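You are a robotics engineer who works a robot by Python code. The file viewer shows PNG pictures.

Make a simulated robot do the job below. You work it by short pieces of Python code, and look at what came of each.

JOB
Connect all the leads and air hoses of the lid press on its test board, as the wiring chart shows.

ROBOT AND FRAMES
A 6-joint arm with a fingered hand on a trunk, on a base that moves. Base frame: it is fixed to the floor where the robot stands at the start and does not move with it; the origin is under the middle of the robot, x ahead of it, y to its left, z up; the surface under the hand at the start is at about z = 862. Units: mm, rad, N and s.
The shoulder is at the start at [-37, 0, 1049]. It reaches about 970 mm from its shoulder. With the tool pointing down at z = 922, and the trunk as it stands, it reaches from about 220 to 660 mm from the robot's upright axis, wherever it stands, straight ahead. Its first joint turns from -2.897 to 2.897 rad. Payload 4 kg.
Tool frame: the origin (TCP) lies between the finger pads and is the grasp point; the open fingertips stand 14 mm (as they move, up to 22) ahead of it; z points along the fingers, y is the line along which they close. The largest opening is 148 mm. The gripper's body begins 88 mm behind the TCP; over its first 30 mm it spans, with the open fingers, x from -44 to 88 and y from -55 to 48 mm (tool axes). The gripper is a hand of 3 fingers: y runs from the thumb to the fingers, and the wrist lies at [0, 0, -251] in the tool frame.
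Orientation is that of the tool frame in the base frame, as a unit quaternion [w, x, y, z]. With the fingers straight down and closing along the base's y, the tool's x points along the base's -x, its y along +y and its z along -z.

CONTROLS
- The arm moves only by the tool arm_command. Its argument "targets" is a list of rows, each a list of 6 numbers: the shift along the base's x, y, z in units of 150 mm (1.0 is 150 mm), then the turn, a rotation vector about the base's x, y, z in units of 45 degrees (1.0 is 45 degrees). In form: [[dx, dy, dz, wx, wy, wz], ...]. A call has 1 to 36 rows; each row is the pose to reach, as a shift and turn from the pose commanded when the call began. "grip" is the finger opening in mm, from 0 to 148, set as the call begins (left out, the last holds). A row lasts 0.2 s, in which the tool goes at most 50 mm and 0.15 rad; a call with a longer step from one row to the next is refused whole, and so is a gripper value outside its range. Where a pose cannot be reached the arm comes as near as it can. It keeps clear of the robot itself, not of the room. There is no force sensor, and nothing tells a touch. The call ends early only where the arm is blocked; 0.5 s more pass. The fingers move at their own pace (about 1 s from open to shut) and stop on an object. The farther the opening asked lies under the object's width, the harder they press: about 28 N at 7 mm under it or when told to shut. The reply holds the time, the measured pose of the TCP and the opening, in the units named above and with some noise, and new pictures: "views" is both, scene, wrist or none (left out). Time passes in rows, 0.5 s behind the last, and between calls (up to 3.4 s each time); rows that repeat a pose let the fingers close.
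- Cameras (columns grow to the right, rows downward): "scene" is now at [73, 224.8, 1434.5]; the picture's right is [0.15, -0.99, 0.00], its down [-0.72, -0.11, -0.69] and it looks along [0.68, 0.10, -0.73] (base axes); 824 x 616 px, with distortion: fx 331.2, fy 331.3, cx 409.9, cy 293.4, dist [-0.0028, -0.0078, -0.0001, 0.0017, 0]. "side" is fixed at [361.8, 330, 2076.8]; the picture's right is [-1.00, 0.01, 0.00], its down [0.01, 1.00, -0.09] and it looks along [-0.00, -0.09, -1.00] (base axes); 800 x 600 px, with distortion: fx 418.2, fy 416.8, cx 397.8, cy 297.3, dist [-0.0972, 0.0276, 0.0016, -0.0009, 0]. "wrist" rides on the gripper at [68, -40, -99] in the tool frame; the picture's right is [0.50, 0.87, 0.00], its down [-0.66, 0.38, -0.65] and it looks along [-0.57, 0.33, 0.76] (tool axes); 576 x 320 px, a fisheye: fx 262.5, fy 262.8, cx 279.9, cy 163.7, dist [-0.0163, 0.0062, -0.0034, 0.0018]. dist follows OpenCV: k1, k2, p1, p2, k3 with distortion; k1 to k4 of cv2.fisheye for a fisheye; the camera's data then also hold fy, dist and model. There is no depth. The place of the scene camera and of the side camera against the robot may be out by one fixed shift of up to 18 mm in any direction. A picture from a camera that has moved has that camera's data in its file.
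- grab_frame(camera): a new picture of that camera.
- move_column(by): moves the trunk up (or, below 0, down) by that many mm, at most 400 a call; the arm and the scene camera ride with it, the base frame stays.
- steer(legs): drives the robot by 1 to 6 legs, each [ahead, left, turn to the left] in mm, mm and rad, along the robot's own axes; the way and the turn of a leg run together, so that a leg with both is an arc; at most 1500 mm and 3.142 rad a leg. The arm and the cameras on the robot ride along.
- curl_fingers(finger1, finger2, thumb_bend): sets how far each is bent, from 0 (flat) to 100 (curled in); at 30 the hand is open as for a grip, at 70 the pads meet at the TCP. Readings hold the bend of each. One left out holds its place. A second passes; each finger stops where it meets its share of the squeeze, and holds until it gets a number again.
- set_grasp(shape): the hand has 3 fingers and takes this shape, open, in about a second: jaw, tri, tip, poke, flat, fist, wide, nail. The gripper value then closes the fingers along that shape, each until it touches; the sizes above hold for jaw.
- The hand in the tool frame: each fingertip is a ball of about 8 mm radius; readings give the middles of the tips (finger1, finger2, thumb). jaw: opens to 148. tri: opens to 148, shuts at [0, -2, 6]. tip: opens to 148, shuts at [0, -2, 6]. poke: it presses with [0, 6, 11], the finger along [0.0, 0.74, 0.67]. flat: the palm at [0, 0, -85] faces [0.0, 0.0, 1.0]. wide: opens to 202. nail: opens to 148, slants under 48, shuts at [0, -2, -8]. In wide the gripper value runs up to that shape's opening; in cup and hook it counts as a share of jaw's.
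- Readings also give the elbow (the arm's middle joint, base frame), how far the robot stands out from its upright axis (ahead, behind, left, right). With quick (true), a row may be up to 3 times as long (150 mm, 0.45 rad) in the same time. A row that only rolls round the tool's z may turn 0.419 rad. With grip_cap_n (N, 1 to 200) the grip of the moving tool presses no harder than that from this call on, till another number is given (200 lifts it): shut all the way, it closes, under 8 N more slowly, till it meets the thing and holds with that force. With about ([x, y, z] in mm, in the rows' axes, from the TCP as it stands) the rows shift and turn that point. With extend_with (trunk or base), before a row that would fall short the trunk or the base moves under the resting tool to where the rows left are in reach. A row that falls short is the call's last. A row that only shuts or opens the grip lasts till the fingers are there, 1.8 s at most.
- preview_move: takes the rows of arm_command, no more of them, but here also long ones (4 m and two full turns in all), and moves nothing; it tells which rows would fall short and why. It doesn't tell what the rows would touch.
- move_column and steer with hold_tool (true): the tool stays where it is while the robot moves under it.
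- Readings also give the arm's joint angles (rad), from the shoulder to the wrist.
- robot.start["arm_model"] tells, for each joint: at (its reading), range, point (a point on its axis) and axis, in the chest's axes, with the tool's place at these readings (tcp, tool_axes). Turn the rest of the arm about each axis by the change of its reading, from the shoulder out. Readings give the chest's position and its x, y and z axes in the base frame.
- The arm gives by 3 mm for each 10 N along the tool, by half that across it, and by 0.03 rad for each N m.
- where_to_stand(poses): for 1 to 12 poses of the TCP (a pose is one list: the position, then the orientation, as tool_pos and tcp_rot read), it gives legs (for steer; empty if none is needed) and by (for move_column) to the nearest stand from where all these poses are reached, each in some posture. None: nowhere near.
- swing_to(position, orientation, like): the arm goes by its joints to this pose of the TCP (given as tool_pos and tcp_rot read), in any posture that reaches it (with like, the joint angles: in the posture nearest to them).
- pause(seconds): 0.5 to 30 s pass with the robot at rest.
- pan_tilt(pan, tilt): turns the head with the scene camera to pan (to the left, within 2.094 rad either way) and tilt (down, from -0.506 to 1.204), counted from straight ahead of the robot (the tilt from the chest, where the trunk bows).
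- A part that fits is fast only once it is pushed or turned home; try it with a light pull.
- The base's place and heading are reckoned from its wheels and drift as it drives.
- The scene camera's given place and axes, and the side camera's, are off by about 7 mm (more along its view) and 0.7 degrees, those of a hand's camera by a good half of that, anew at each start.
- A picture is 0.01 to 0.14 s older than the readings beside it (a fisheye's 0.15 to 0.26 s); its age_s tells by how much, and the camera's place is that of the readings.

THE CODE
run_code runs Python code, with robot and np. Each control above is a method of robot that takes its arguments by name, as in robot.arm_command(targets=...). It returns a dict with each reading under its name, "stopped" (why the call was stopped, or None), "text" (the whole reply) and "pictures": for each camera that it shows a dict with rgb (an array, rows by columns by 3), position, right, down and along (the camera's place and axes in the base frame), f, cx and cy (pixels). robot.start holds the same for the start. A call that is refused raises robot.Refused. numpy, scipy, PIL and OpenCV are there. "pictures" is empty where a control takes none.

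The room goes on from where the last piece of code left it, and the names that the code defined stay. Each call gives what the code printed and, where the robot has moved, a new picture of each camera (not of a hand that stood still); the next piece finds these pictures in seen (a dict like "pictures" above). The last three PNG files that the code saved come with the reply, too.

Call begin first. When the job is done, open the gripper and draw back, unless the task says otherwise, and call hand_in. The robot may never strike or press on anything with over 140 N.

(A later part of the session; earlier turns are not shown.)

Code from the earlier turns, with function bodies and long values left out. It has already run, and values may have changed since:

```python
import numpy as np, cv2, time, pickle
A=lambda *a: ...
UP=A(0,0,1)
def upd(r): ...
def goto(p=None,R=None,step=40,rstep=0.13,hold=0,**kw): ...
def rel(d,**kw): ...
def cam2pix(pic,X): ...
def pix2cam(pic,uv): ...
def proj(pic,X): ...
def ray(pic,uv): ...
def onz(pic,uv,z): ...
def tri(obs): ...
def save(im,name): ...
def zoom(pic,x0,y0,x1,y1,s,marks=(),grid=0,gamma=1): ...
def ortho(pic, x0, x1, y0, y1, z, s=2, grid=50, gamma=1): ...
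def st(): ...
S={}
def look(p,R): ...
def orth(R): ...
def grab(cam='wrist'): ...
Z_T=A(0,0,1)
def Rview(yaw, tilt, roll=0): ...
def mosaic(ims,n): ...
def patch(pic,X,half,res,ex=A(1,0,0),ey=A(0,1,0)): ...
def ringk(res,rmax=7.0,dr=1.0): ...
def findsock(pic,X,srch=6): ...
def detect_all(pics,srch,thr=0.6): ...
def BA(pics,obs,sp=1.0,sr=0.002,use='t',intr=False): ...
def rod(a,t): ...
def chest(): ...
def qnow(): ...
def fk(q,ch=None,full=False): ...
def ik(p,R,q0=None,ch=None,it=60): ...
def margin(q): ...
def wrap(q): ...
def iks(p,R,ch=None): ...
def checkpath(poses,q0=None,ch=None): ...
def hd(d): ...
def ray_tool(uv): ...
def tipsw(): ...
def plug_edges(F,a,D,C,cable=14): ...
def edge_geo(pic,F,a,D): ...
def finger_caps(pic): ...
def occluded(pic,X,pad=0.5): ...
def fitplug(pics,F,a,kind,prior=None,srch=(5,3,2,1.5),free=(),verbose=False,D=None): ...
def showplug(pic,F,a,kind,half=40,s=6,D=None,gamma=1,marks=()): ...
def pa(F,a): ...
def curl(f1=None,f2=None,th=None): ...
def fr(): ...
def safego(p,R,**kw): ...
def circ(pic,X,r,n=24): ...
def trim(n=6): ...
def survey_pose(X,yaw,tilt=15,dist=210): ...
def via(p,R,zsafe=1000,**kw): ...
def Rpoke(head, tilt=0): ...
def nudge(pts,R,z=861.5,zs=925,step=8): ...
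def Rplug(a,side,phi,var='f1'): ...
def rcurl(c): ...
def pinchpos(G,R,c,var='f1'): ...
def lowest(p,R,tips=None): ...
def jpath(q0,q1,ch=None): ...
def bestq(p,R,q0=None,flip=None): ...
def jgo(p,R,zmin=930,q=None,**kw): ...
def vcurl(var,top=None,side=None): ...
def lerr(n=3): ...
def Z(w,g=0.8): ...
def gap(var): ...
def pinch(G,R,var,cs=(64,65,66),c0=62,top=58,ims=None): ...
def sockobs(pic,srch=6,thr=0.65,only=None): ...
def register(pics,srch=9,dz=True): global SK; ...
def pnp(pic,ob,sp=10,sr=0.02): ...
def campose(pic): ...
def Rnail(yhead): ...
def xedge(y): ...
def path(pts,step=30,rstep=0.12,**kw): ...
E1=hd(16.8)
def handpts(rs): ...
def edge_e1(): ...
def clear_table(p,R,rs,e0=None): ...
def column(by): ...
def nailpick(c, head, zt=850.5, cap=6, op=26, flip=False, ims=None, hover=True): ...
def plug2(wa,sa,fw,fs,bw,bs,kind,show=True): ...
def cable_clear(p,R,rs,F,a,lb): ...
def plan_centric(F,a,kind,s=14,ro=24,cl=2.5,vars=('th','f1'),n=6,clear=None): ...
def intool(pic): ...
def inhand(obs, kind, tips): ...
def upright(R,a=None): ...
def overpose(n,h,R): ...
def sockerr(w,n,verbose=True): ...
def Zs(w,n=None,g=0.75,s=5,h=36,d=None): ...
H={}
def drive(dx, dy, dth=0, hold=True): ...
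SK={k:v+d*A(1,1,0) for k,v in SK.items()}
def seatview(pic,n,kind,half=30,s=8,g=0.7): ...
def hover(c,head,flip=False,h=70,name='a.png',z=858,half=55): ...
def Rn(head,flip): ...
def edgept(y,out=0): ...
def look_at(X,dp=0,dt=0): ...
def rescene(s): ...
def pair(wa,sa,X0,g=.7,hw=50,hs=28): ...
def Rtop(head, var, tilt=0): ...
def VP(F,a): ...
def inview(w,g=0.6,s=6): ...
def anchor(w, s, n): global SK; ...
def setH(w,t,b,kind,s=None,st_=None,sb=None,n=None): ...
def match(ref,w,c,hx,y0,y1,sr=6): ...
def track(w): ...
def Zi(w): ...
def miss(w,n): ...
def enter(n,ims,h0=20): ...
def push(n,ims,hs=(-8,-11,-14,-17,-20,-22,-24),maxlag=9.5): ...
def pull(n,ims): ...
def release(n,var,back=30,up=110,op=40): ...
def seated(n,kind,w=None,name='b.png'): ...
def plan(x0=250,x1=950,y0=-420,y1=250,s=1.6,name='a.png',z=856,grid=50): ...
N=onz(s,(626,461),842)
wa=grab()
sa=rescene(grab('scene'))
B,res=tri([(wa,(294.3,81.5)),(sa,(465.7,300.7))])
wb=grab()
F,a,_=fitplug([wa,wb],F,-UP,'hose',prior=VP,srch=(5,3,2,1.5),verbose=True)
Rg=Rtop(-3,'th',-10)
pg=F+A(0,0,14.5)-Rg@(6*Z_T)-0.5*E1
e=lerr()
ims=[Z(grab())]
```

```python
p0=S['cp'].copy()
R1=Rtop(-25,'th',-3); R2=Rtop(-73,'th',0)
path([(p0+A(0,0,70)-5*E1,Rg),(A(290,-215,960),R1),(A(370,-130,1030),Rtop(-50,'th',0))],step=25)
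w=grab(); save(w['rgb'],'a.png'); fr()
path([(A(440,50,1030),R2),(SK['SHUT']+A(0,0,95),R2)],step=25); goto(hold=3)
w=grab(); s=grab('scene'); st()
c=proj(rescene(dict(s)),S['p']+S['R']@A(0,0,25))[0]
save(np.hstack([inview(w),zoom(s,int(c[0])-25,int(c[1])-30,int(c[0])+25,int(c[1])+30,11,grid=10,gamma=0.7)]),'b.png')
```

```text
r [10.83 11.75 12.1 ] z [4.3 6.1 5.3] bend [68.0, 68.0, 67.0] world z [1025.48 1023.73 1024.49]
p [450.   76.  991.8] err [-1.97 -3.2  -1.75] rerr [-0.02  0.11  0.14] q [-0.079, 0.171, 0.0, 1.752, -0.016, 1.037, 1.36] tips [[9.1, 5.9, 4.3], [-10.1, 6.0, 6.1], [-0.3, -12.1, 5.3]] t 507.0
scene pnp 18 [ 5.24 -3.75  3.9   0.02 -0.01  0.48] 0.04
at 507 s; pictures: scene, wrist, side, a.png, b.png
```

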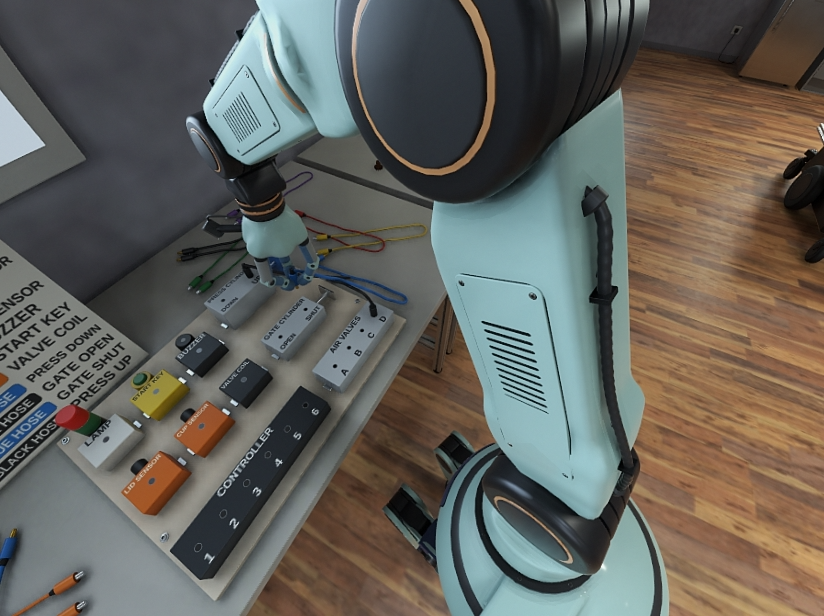

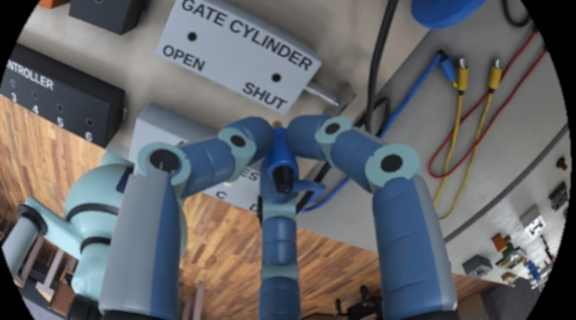

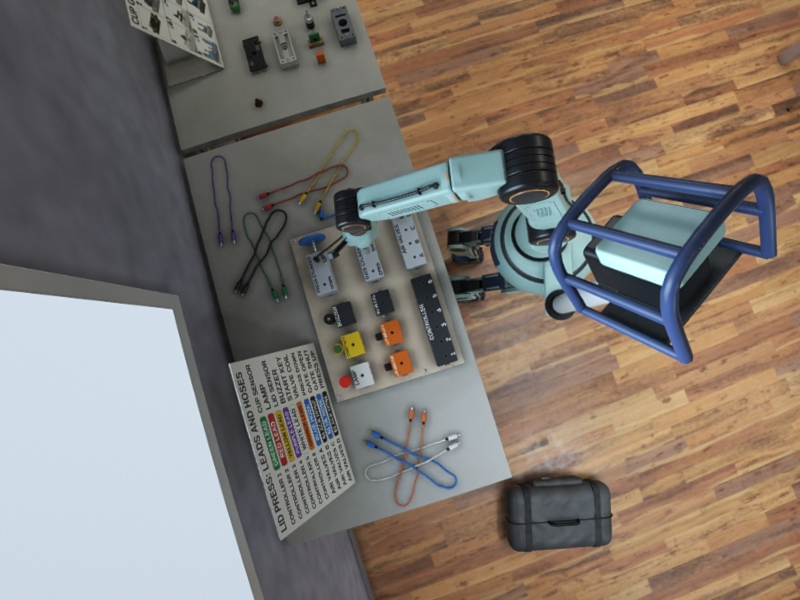

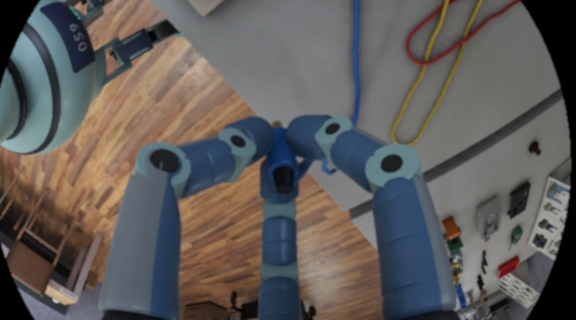

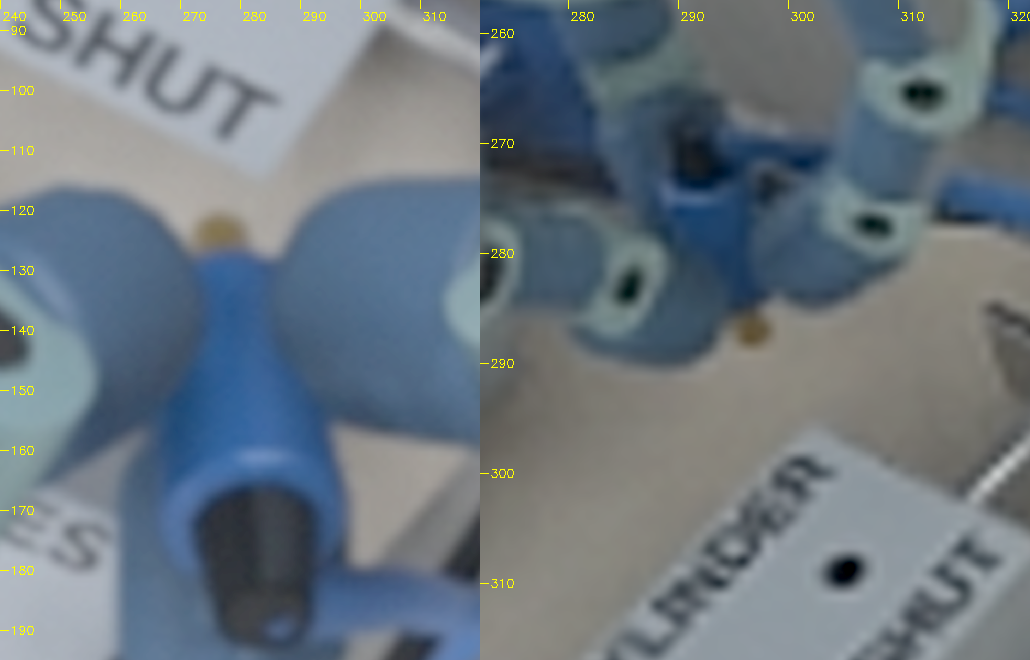

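```python
setH(w,(276.5,124.6),(282,172.5),'hose',s,(296.7,287.0),None,'SHUT')
ims=[]; ok=enter('SHUT',ims); print(ok)
if ok: push('SHUT',ims); pull('SHUT',ims)
save(mosaic(ims,8),'a.png')
```

```text
scene pnp 18 [ 6.73 -2.22  2.63 -0.05 -0.01  0.45] 0.04
tip [ 0.62 -2.43 26.  ] back [-2.1   2.34 -6.91] axis [ 0.08 -0.14  0.99] tilt 9.5 cost 0.6 sd [0.53 0.42 0.87]
track [0.75 1.75] 0.82 [-0.25  0.25] 0.99
miss [  2.5    2.57 -20.67]
track [0.   0.25] 0.99 [-0.25  0.25] 0.99
miss [ -0.35  -1.12 -10.1 ]
miss [ 0.05 -0.55 -5.59]
at -5: miss [-0.36 -0.38  4.25] lag 1.2 back moved [0.25 0.75] 0.98
True
-8 lag 1.3 hand depth 6.0 slip [0.25 1.25] 0.98
-11 lag 3.1 hand depth 7.7 slip [0.25 1.5 ] 0.99
-14 lag 4.5 hand depth 8.9 slip [1.   2.75] 0.98
-17 lag 6.1 hand depth 10.2 slip [1.5 4. ] 0.98
-20 lag 7.8 hand depth 12.7 slip [1.25 5.25] 0.98
-22 lag 9.3 hand depth 13.2 slip [1.75 5.25] 0.98
-24 lag 9.6 hand depth 14.2 slip [2.75 5.75] 0.97
pull 0.5 lag 1.4 hand depth 12.7
pull 3.0 lag -0.6 hand depth 12.2
pull 0.5 lag 1.7 hand depth 12.4
at 521 s; pictures: scene, wrist, side, a.png
```

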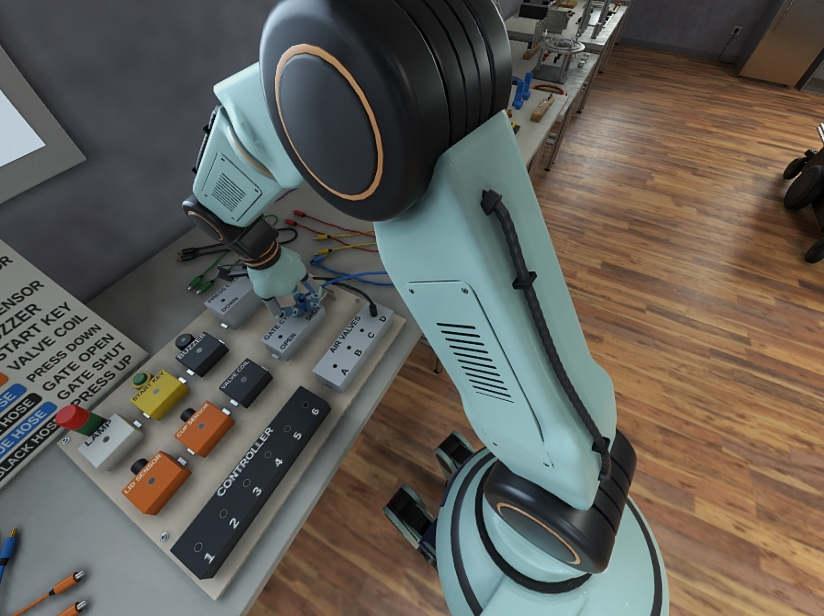

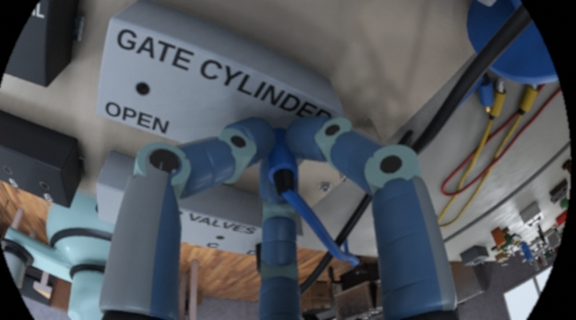

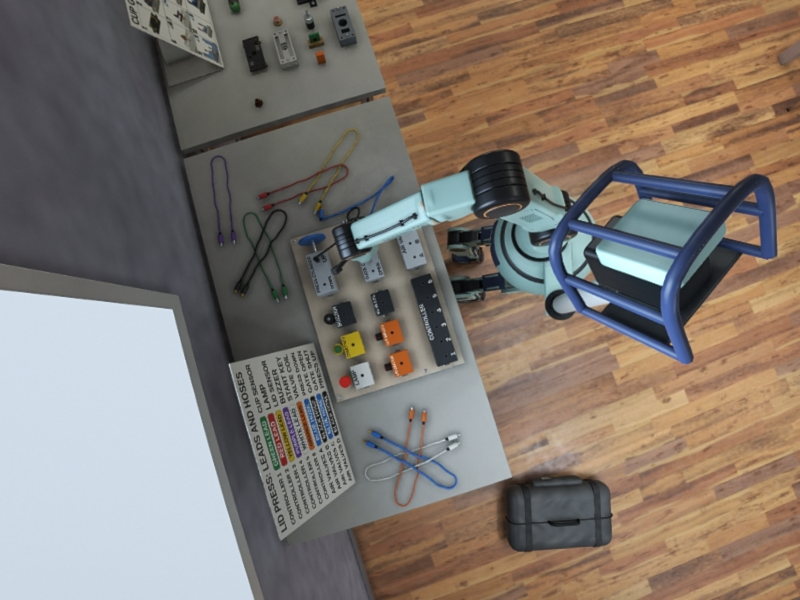

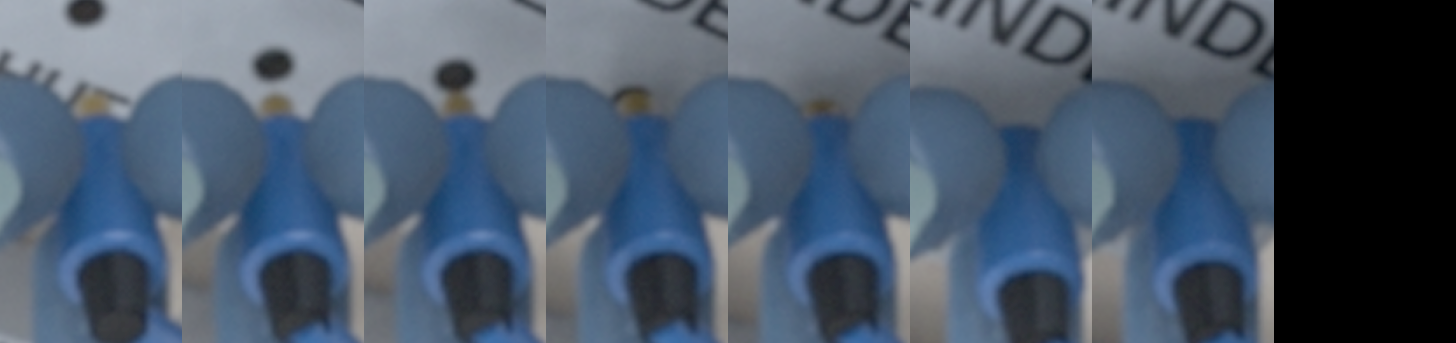

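```python
ims=[]; push('SHUT',ims,hs=(-20,-24,-26,-28),maxlag=12.5); pull('SHUT',ims)
release('SHUT','th',back=0,up=55); goto(grip=100,hold=4); seated('SHUT','hose')
```

```text
-20 lag 6.3 hand depth 13.9 slip [2.5 5.5] 0.97
-24 lag 9.8 hand depth 14.3 slip [3.25 6.25] 0.97
-26 lag 11.6 hand depth 14.6 slip [3.5  6.75] 0.98
short: err 13.0 mm 0.010 rad
clock: 524.3
tool_pos: [452.2, 82.4, 912.0]
tcp_rot: [0.072, 0.986, 0.148, -0.027]
grip_width: 12.1
shape: jaw
bend: [68.0, 67.0, 67.0]
fingertips: [[8.5, 8.4, 5.3], [-11.7, 7.4, 6.4], [0.3, -9.8, 4.6]]
joint angles: [-0.168, 0.321, 0.0, 1.792, -0.22, 0.922, 1.58]
elbow: [182.1, 63.8, 1357.2]
joints allow a turn about the tool's z of: [1.396, -4.538]
trunk travel left (down, up): [-199.0, 118.0]
robot x, y, heading: [5.4, 37.5, 0.004]
stands out: [527.0, 310.0, 353.0, 260.0]
chest position: [-60.3, 39.5, 1052.7]
chest axes: [[0.9842, 0.0042, -0.1771], [-0.0043, 1.0, 0.0], [0.1771, 0.0008, 0.9842]]
head pan, tilt: [-0.771, 0.916]
Traceback (most recent call last):
  File "code91", line 2, in <module>
    ims=[]; push('SHUT',ims,hs=(-20,-24,-26,-28),maxlag=12.5); pull('SHUT',ims)
            ~~~~^^^^^^^^^^^^^^^^^^^^^^^^^^^^^^^^^^^^^^^^^^^^^
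Stop
at 524 s; pictures: scene, wrist, side
```

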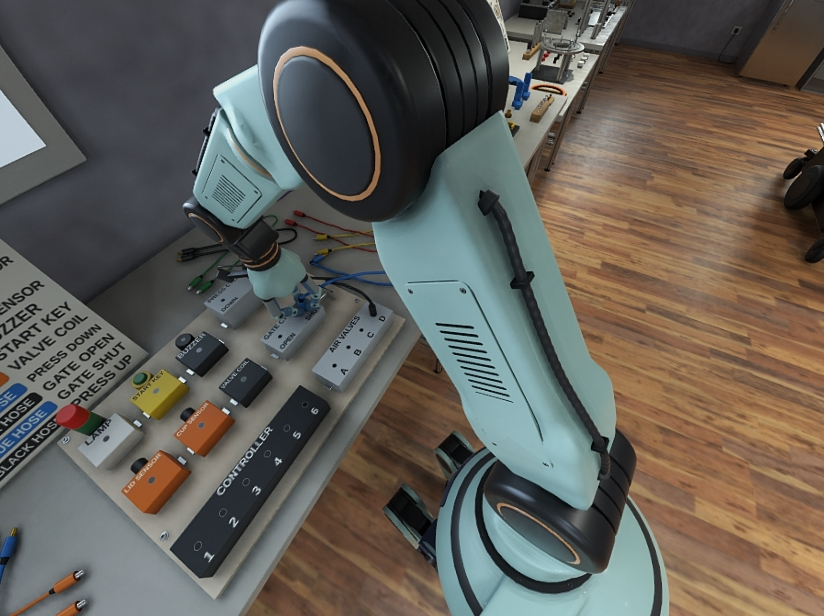

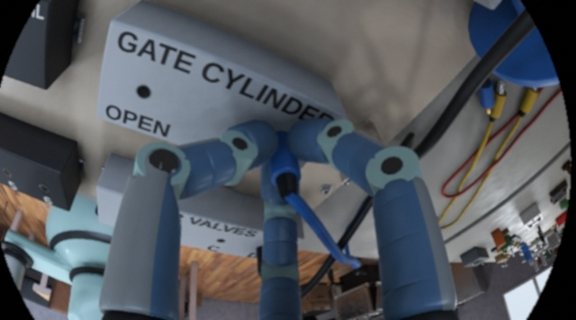

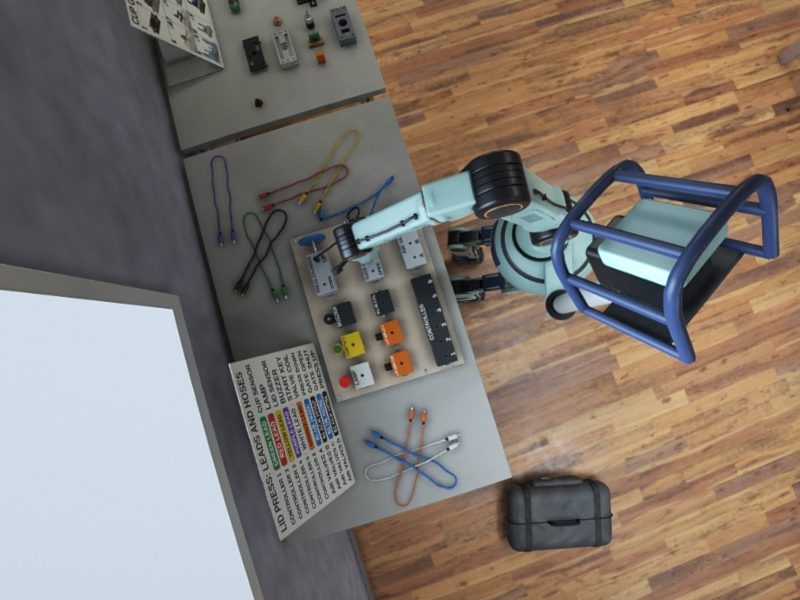

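```python
S['cp']=A(*H['xy'],H['z0']-28)
goto([*H['xy'],H['z0']-13.5],step=4,hold=2); print(S['p']-S['cp'])
release('SHUT','th',back=0,up=55); goto(grip=100,hold=4); seated('SHUT','hose'); st()
```

```text
[-0.35 -1.67  1.04]
scene pnp 17 [ 6.62 -2.03  2.51  0.05  0.05  0.44] 0.04
SHUT front face above the top: 0.2 mm
p [452.6  81.7 968. ] err [-0.05 -0.97 -0.46] rerr [-0.27  0.31  0.09] q [-0.173, 0.243, 0.0, 1.73, -0.204, 1.065, 1.553] tips [[49.9, 29.4, 5.8], [-50.1, 28.5, 5.9], [0.6, -57.5, 6.4]] t 532.1
at 532 s; pictures: scene, wrist, side, b.png
```

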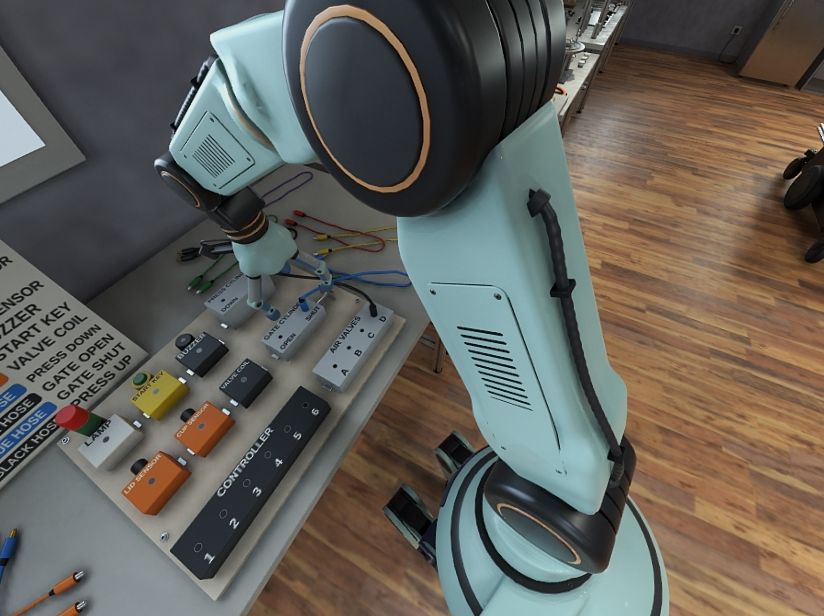

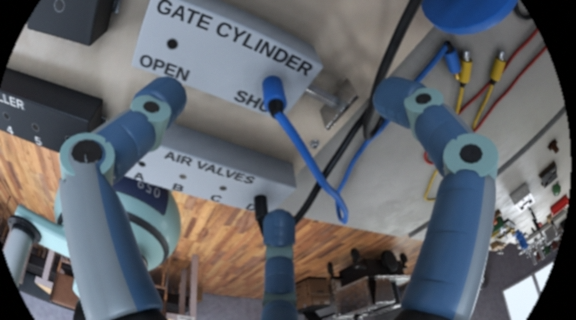

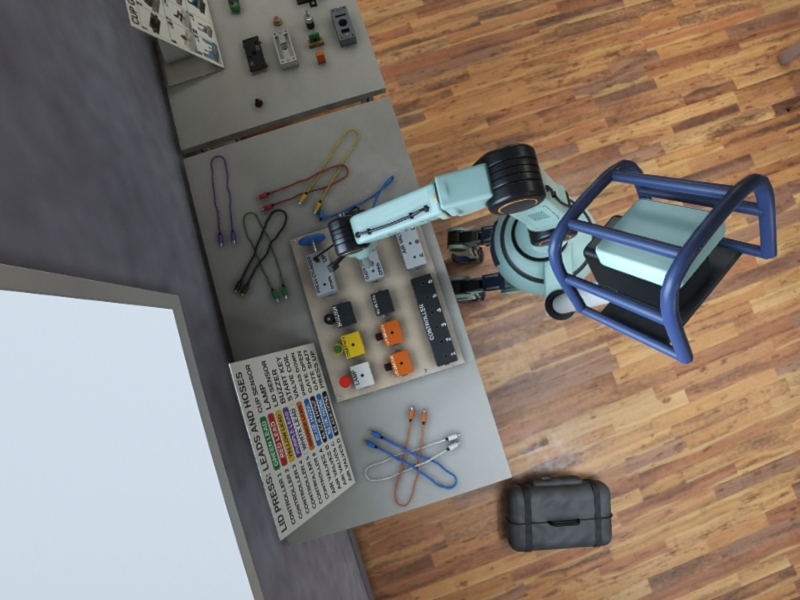

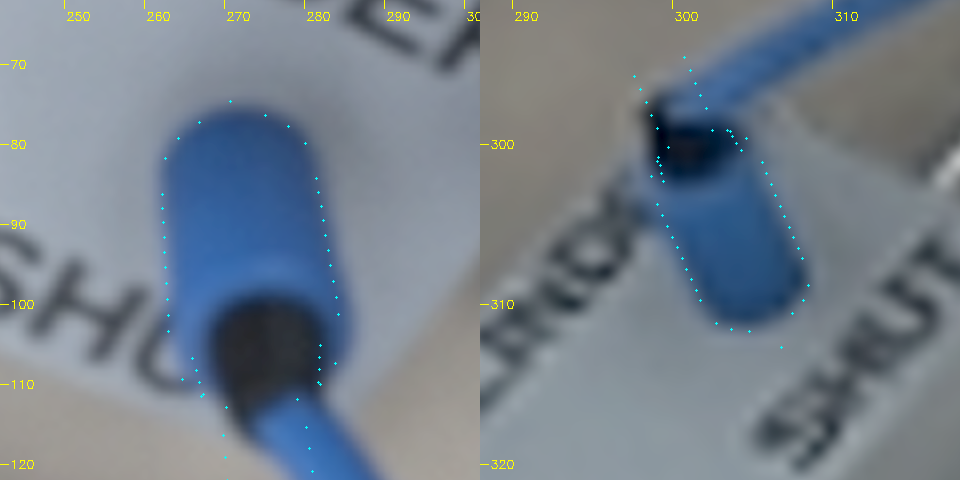

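```python
rel([0,0,70]); 
p,R=survey_pose(A(560,-80,855),0,15,230); print(p,iks(p,R))
for y in (-90,-45,0,45,90,180):
    p,R=survey_pose(A(560,-80,855),y,15,230); print(y,p,iks(p,R)[:1])
print(qnow())
```

```text
[536.27 -80.2  960.6 ] [array([ 0.2 ,  0.65,  1.06, -0.02,  1.51, -1.25]), array([ 0.2 ,  0.65,  1.06,  3.13, -1.51,  1.9 ])]
-90 [559.8  -56.27 960.6 ] [array([0.29, 0.55, 1.25, 0.32, 1.26, 0.13])]
-45 [543.08 -63.37 960.6 ] [array([ 0.26,  0.63,  1.1 ,  0.18,  1.47, -0.55])]
0 [536.27 -80.2  960.6 ] [array([ 0.2 ,  0.65,  1.06, -0.02,  1.51, -1.25])]
45 [543.37 -96.92 960.6 ] [array([ 0.16,  0.59,  1.16, -0.19,  1.37, -1.93])]
90 [ 560.2  -103.73  960.6 ] [array([ 0.15,  0.5 ,  1.33, -0.26,  1.11, -2.64])]
180 [583.73 -79.8  960.6 ] [array([0.23, 0.41, 1.49, 0.14, 0.81, 1.79])]
[-0.18  0.17  1.62 -0.19  1.24  1.52]
at 533 s; pictures: scene, wrist, side
```

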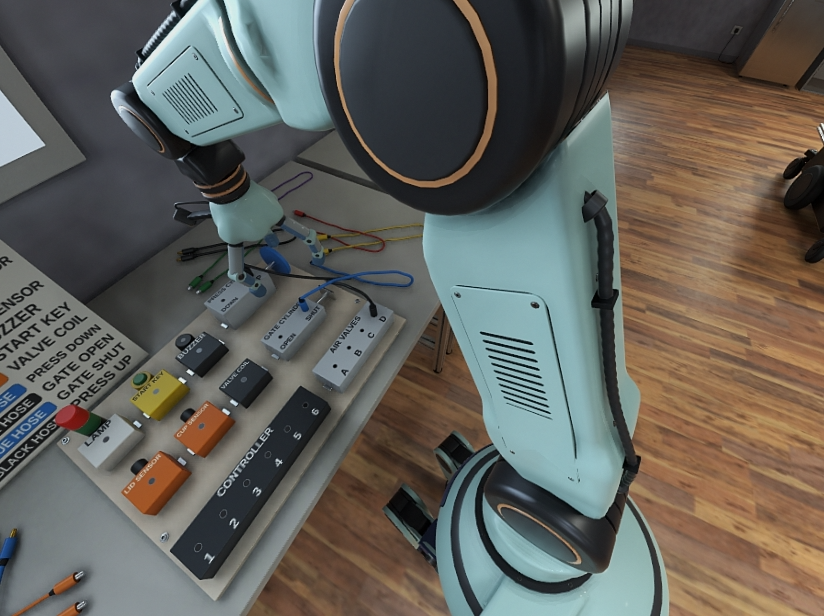

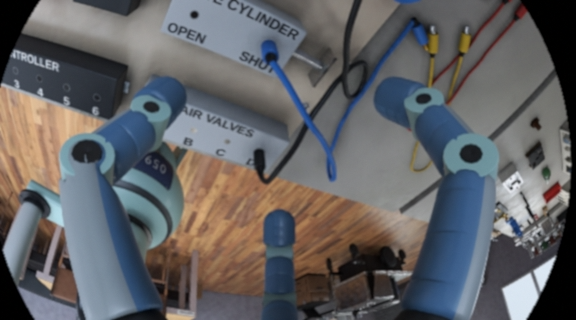

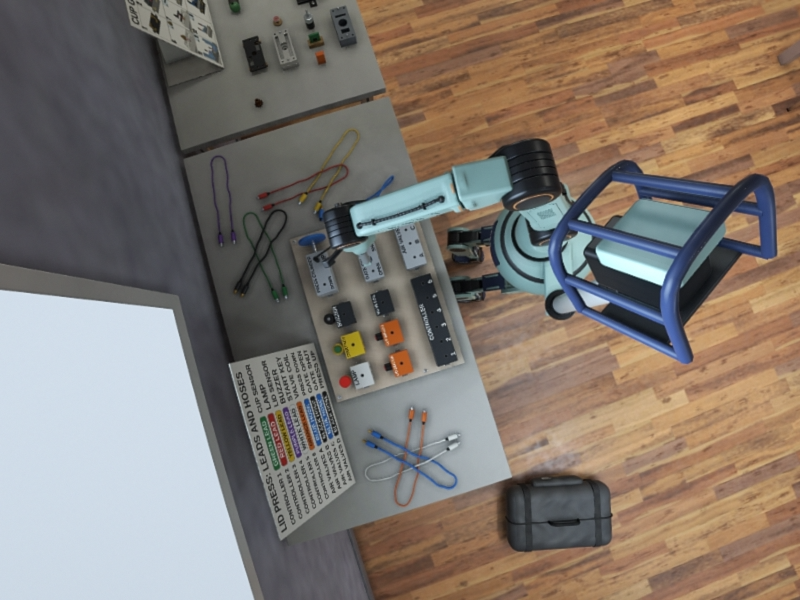

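```python
p,R=survey_pose(A(540,-70,855),180,15,270)
jgo(p,R,zmin=975,grip=148,hold=3); w=grab(); S['w1']=w
save(ortho(w,380,700,-260,100,857,3.2,20,gamma=0.8),'a.png'); st()
```

```text
p [577.4 -73.6 998.9] err [ 0.69 -3.88  0.47] rerr [ 0.01  0.85 -0.  ] q [0.225, 0.365, 0.0, 1.454, 0.117, 0.909, 1.822] tips [[71.6, 41.1, 6.0], [-71.5, 41.2, 6.1], [0.7, -81.8, 6.5]] t 535.0
at 535 s; pictures: scene, wrist, side, a.png
```

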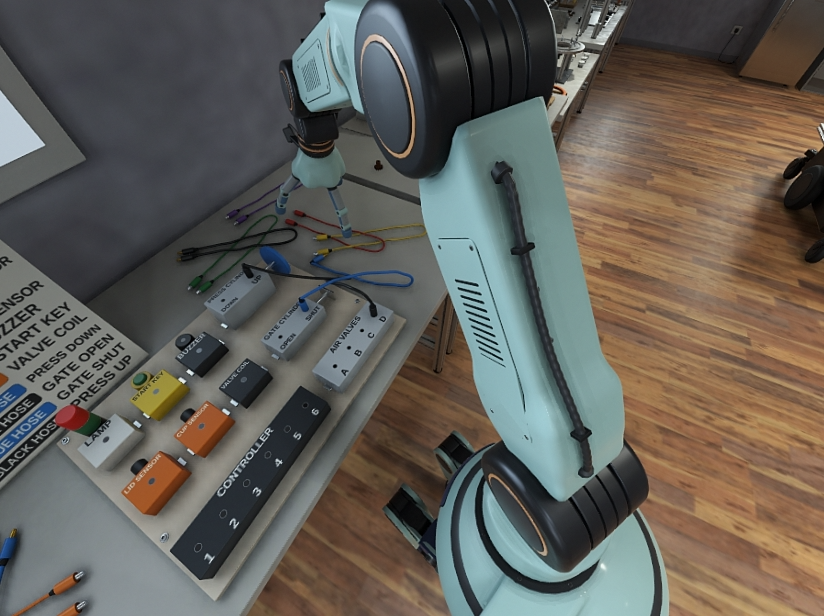

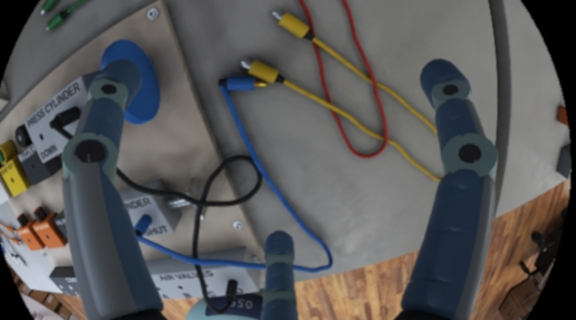

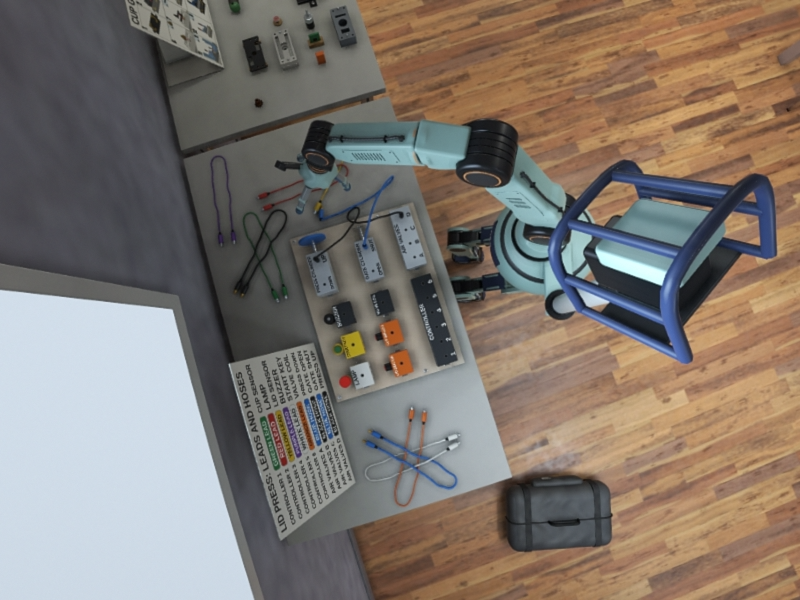

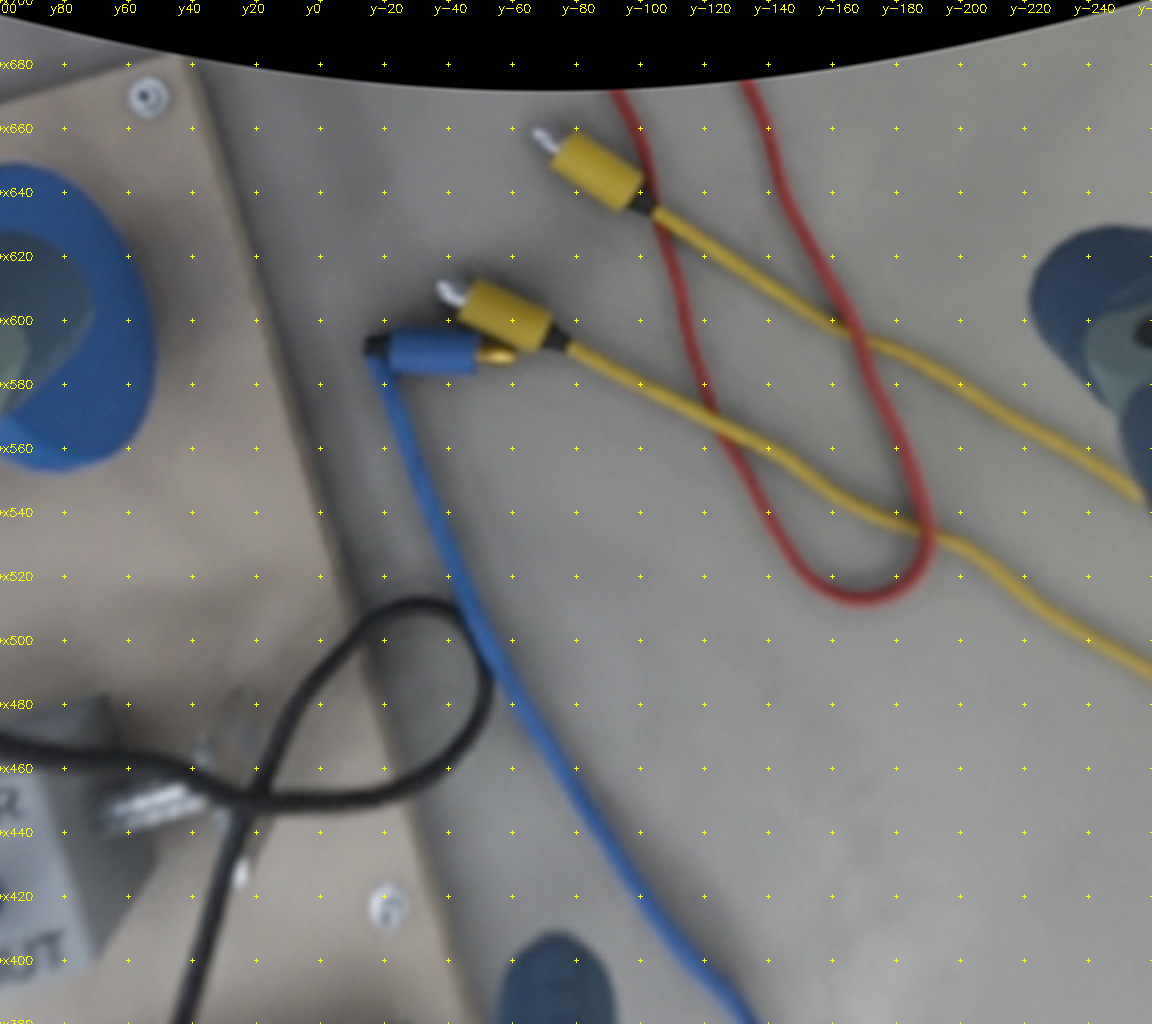

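```python
src='''
def colscore(rgb,col):
    r,g,b=[rgb[...,i].astype(np.float32) for i in range(3)]; m=(r+g+b)/3
    return {'blue':b-r,'red':r-(g+b)/2,'yellow':(r+g)/2-b,'green':g-(r+b)/2,'purple':(r+b)/2-g,'orange':r-b,'black':110-m,'white':m-130}[col]
def height(p1,xy,p2,col,z0=857,zs=np.arange(846,1000,1.0)):
    # xy: a cable point as seen in p1's plan view at height z0; returns the best 3D points by p2
    uv=proj(p1,A(xy[0],xy[1],z0))[0]; X=A([onz(p1,uv,z) for z in zs]); q=proj(p2,X).astype(np.float32)
    v=cv2.remap(colscore(p2['rgb'],col),q[None,:,0],q[None,:,1],cv2.INTER_CUBIC)[0]
    pk=[i for i in range(1,len(v)-1) if v[i]>=v[i-1] and v[i]>v[i+1] and v[i]>0.5*v.max()]
    return [(X[i].round(1).tolist(),int(v[i])) for i in pk]
'''
exec(src); open('lib15.py','w').write(src)
s=rescene(grab('scene'))
for xy in [(560,-27),(520,-42),(480,-59),(460,-72),(440,-85),(420,-100),(400,-115)]: print(xy,height(w,xy,s,'blue'))
for xy in [(511,-30),(485,-51),(452,-20),(480,5),(440,25)]: print('blk',xy,height(w,xy,s,'black'))
for h in (33,):
    for fl in (False,True): print(fl,iks(A(440,-85,850),Rn(h,fl)))
```

```text
scene pnp 17 [ 6.72 -2.23  2.46 -0.01  0.06  0.43] 0.04
(560, -27) [([559.4, -26.6, 855.0], 49), ([566.6, -31.4, 881.0], 74)]
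(520, -42) [([519.6, -41.9, 856.0], 45)]
(480, -59) [([482.4, -59.2, 861.0], 86)]
(460, -72) [([458.0, -72.0, 854.0], 51), ([468.1, -72.0, 869.0], 74)]
(440, -85) [([437.0, -85.2, 853.0], 59), ([453.5, -84.2, 875.0], 70), ([515.1, -80.3, 957.0], 41)]
(420, -100) [([417.5, -100.3, 854.0], 54), ([438.3, -97.7, 879.0], 72)]
(400, -115) [([398.2, -115.3, 855.0], 66), ([422.7, -110.9, 882.0], 70)]
blk (511, -30) [([510.1, -29.7, 855.0], 71), ([513.4, -30.9, 862.0], 62), ([515.7, -31.7, 867.0], 66), ([535.9, -39.0, 910.0], 69), ([545.8, -42.6, 931.0], 46), ([549.1, -43.8, 938.0], 67), ([555.2, -46.0, 951.0], 89), ([567.4, -50.4, 977.0], 84)]
blk (485, -51) [([484.4, -50.9, 856.0], 84), ([489.6, -51.7, 865.0], 60), ([520.0, -56.3, 918.0], 54), ([530.8, -58.0, 937.0], 47), ([534.8, -58.6, 944.0], 78), ([550.9, -61.0, 972.0], 70)]
blk (452, -20) [([457.6, -21.7, 865.0], 57), ([462.6, -23.1, 872.0], 81), ([464.7, -23.8, 875.0], 73), ([471.7, -25.9, 885.0], 58), ([478.7, -28.0, 895.0], 72), ([506.2, -36.1, 934.0], 50), ([510.4, -37.4, 940.0], 59), ([525.9, -42.0, 962.0], 87), ([544.1, -47.5, 988.0], 78)]
blk (480, 5) [([481.8, 4.1, 860.0], 65), ([496.0, -3.3, 884.0], 98), ([507.3, -9.2, 903.0], 62), ([512.6, -12.0, 912.0], 51), ([517.9, -14.7, 921.0], 72), ([523.3, -17.5, 930.0], 60), ([538.7, -25.5, 956.0], 71), ([547.0, -29.9, 970.0], 74), ([561.2, -37.3, 994.0], 73)]
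blk (440, 25) [([453.5, 18.0, 875.0], 63), ([461.8, 13.8, 886.0], 59), ([477.5, 5.6, 907.0], 96), ([490.3, -1.0, 924.0], 63), ([497.1, -4.4, 933.0], 52), ([501.6, -6.8, 939.0], 73), ([507.6, -9.9, 947.0], 58), ([524.1, -18.4, 969.0], 69), ([534.6, -23.8, 983.0], 72)]
False [array([ 0.27,  0.4 ,  1.88,  0.08,  0.7 , -2.47]), array([ 0.27,  0.4 ,  1.88, -3.07, -0.7 ,  0.67])]
True [array([0.27, 0.4 , 1.88, 0.08, 0.7 , 0.67]), array([ 0.27,  0.4 ,  1.88, -3.07, -0.7 , -2.47])]
at 535 s; pictures: none, as the robot has not moved
```

```python
for uv in [(160,248),(190,262),(240,265),(300,268),(328,264),(322,243)]:
    X=onz(w,uv,857); print(uv,height(w,X[:2],s,'blue'))
upd(robot.set_grasp(shape='nail'))
goto([470,-110,1010],grip=30)
jgo(A(460,-80,990),Rn(33,False),zmin=960)
hover((455,-74),33,False,h=100,z=853,half=70); st()
```

```text
(160, 248) [([446.5, 47.5, 936.0], 81)]
(190, 262) [([436.5, 14.8, 942.0], 77), ([453.7, 6.9, 957.0], 48)]
(240, 265) [([424.3, -33.7, 931.0], 82)]
(300, 268) [([372.5, -100.2, 890.0], 62), ([399.4, -97.4, 913.0], 69)]
(328, 264) [([376.3, -136.0, 888.0], 76)]
(322, 243) [([381.8, -131.9, 854.0], 57), ([409.9, -125.2, 883.0], 68)]
p [449.5 -88.2 950.2] err [-0.05 -3.51  0.2 ] rerr [ 0.67 -0.64 -0.23] q [0.291, 0.257, 0.0, 1.765, 0.082, 0.942, -2.473] tips [[19.8, 10.9, -7.9], [-19.3, 11.4, -8.3], [0.6, -23.9, -7.9]] t 545.5
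at 545 s; pictures: scene, wrist, side, a.png
```

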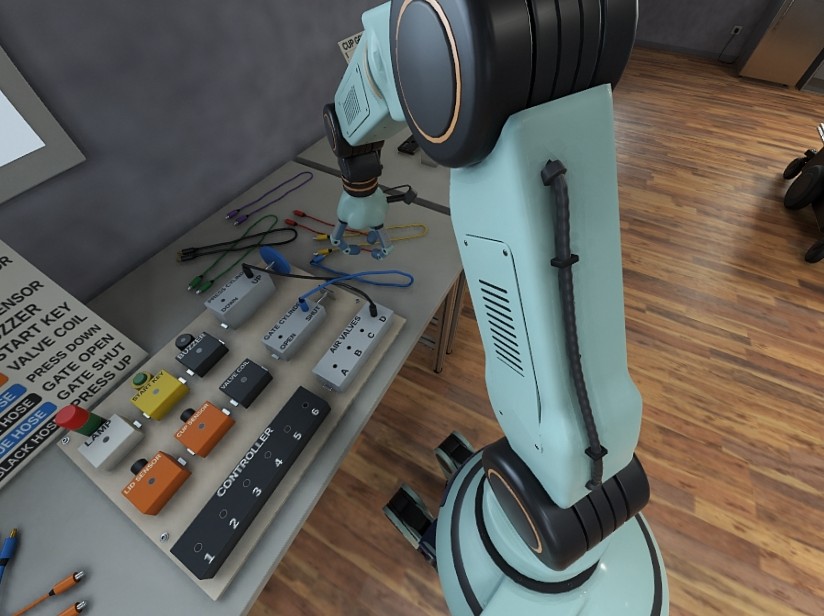

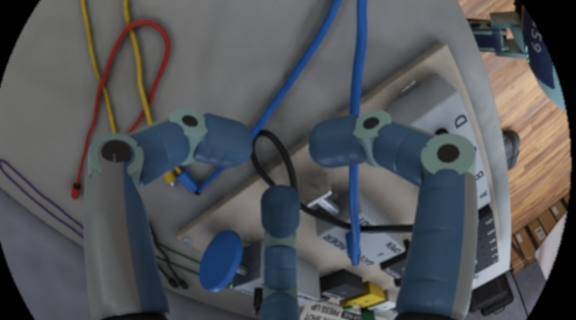

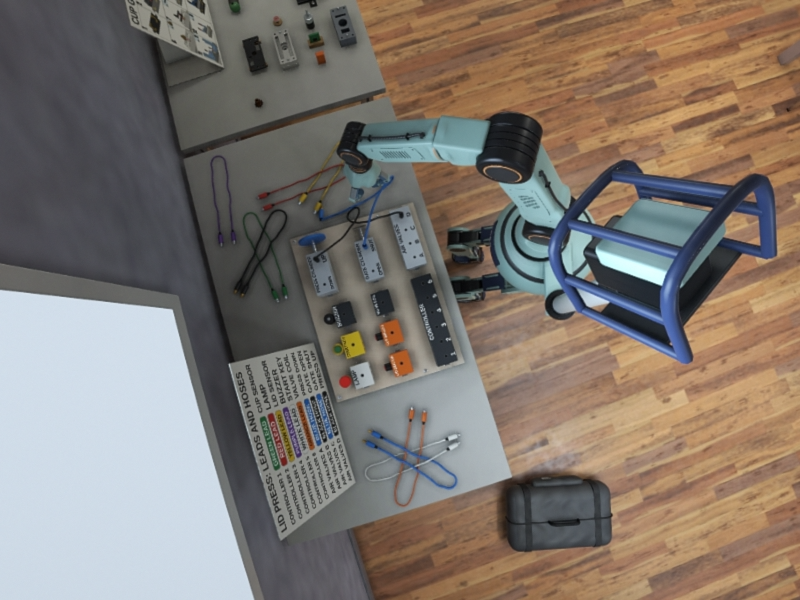

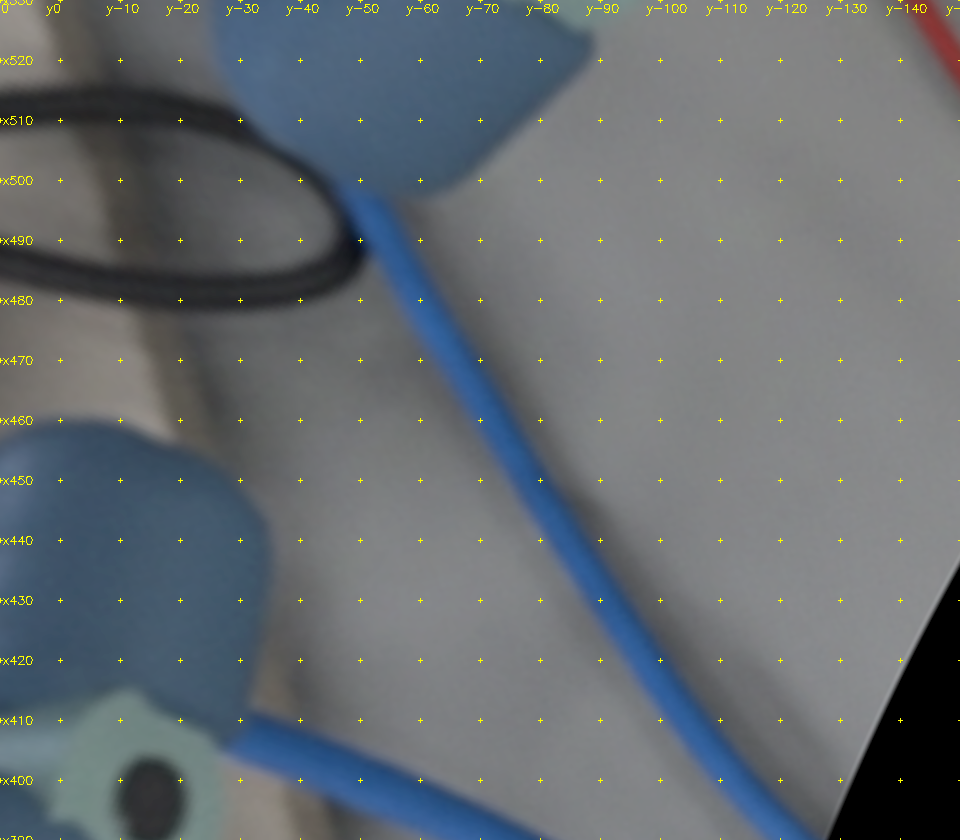

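```python
ims=[]; nailpick((455,-76),33,zt=848.5,flip=False,op=20,cap=6,ims=ims)
rel([0,0,16],step=6,hold=1); ims.append(Z(grab())); fr()
save(mosaic(ims,3),'a.png')
```

```text
e [-0.25 -1.17 -0.1 ] down [ 0.75 -0.37  3.3 ]
r [18.67 17.92 18.  ] z [-7.7 -8.  -9.2] bend [70.0, 70.0, 58.0] world z [859.29 860.1  860.91]
width 0.0
r [5.46 6.74 9.  ] z [-6.4 -5.7 -8.1] bend [75.0, 74.0, 62.0] world z [858.21 857.71 859.97]
r [4.68 7.36 9.  ] z [-7.  -8.  -8.1] bend [75.0, 74.0, 62.0] world z [871.84 873.02 872.95]
at 553 s; pictures: scene, wrist, side, a.png
```

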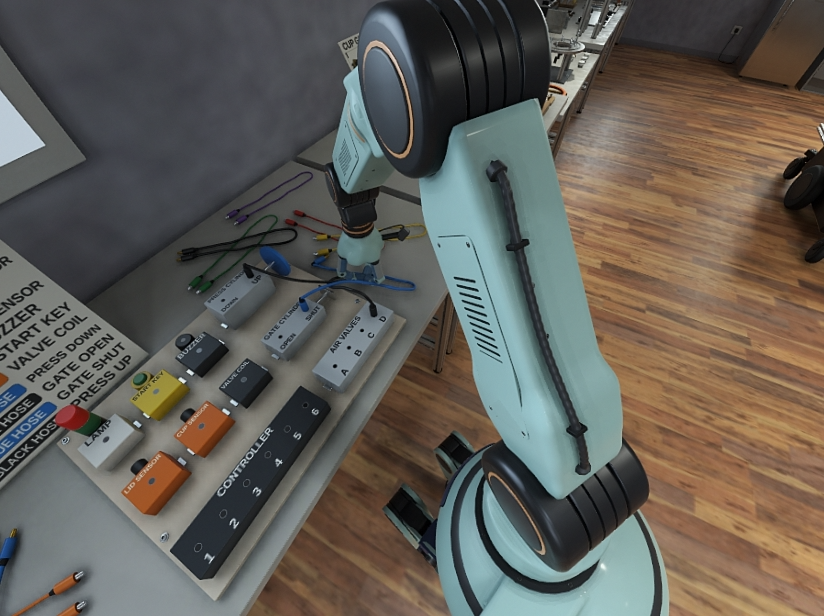

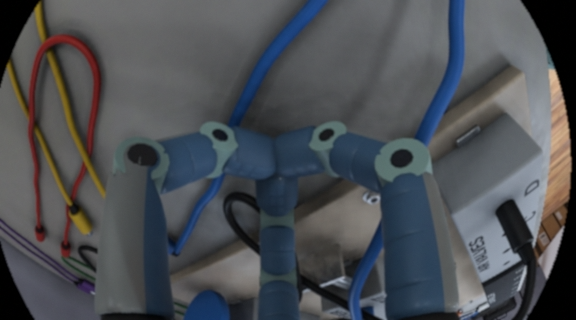

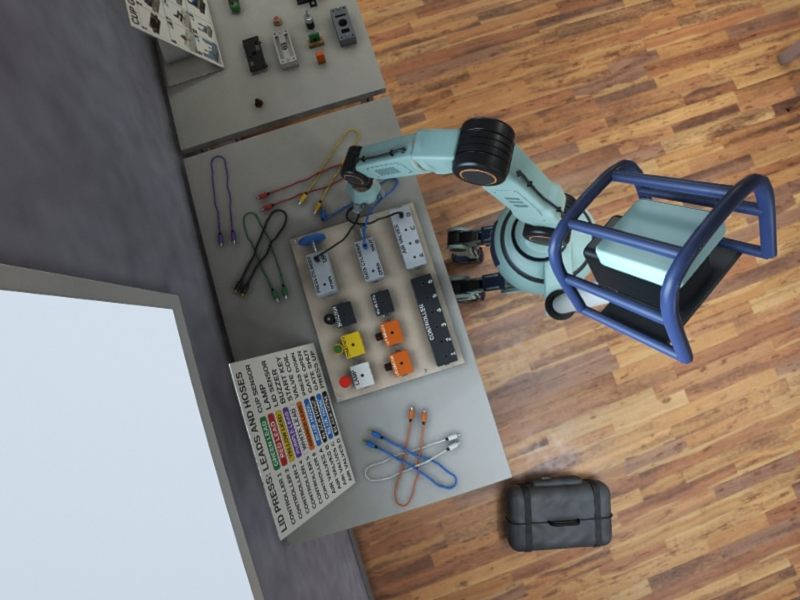

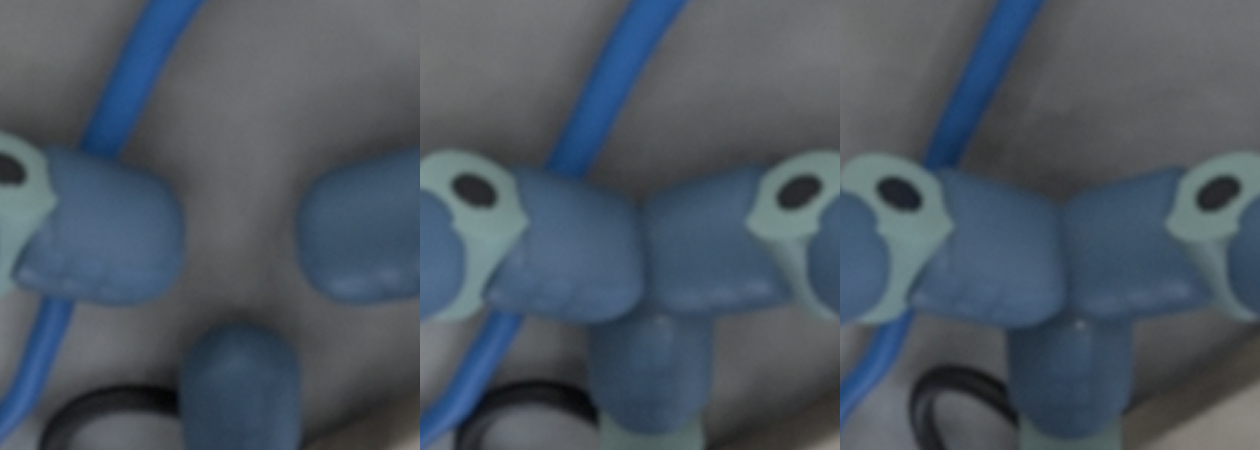

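```python
goto(grip=24,hold=2); rel([0,0,95],step=20); goto(S['cp']+A(40,0,10),grip=100,hold=4); w=grab()
save(ortho(w,400,660,-200,40,854,4,20,gamma=0.8),'a.png')
```

```text
at 558 s; pictures: scene, wrist, side, a.png
```

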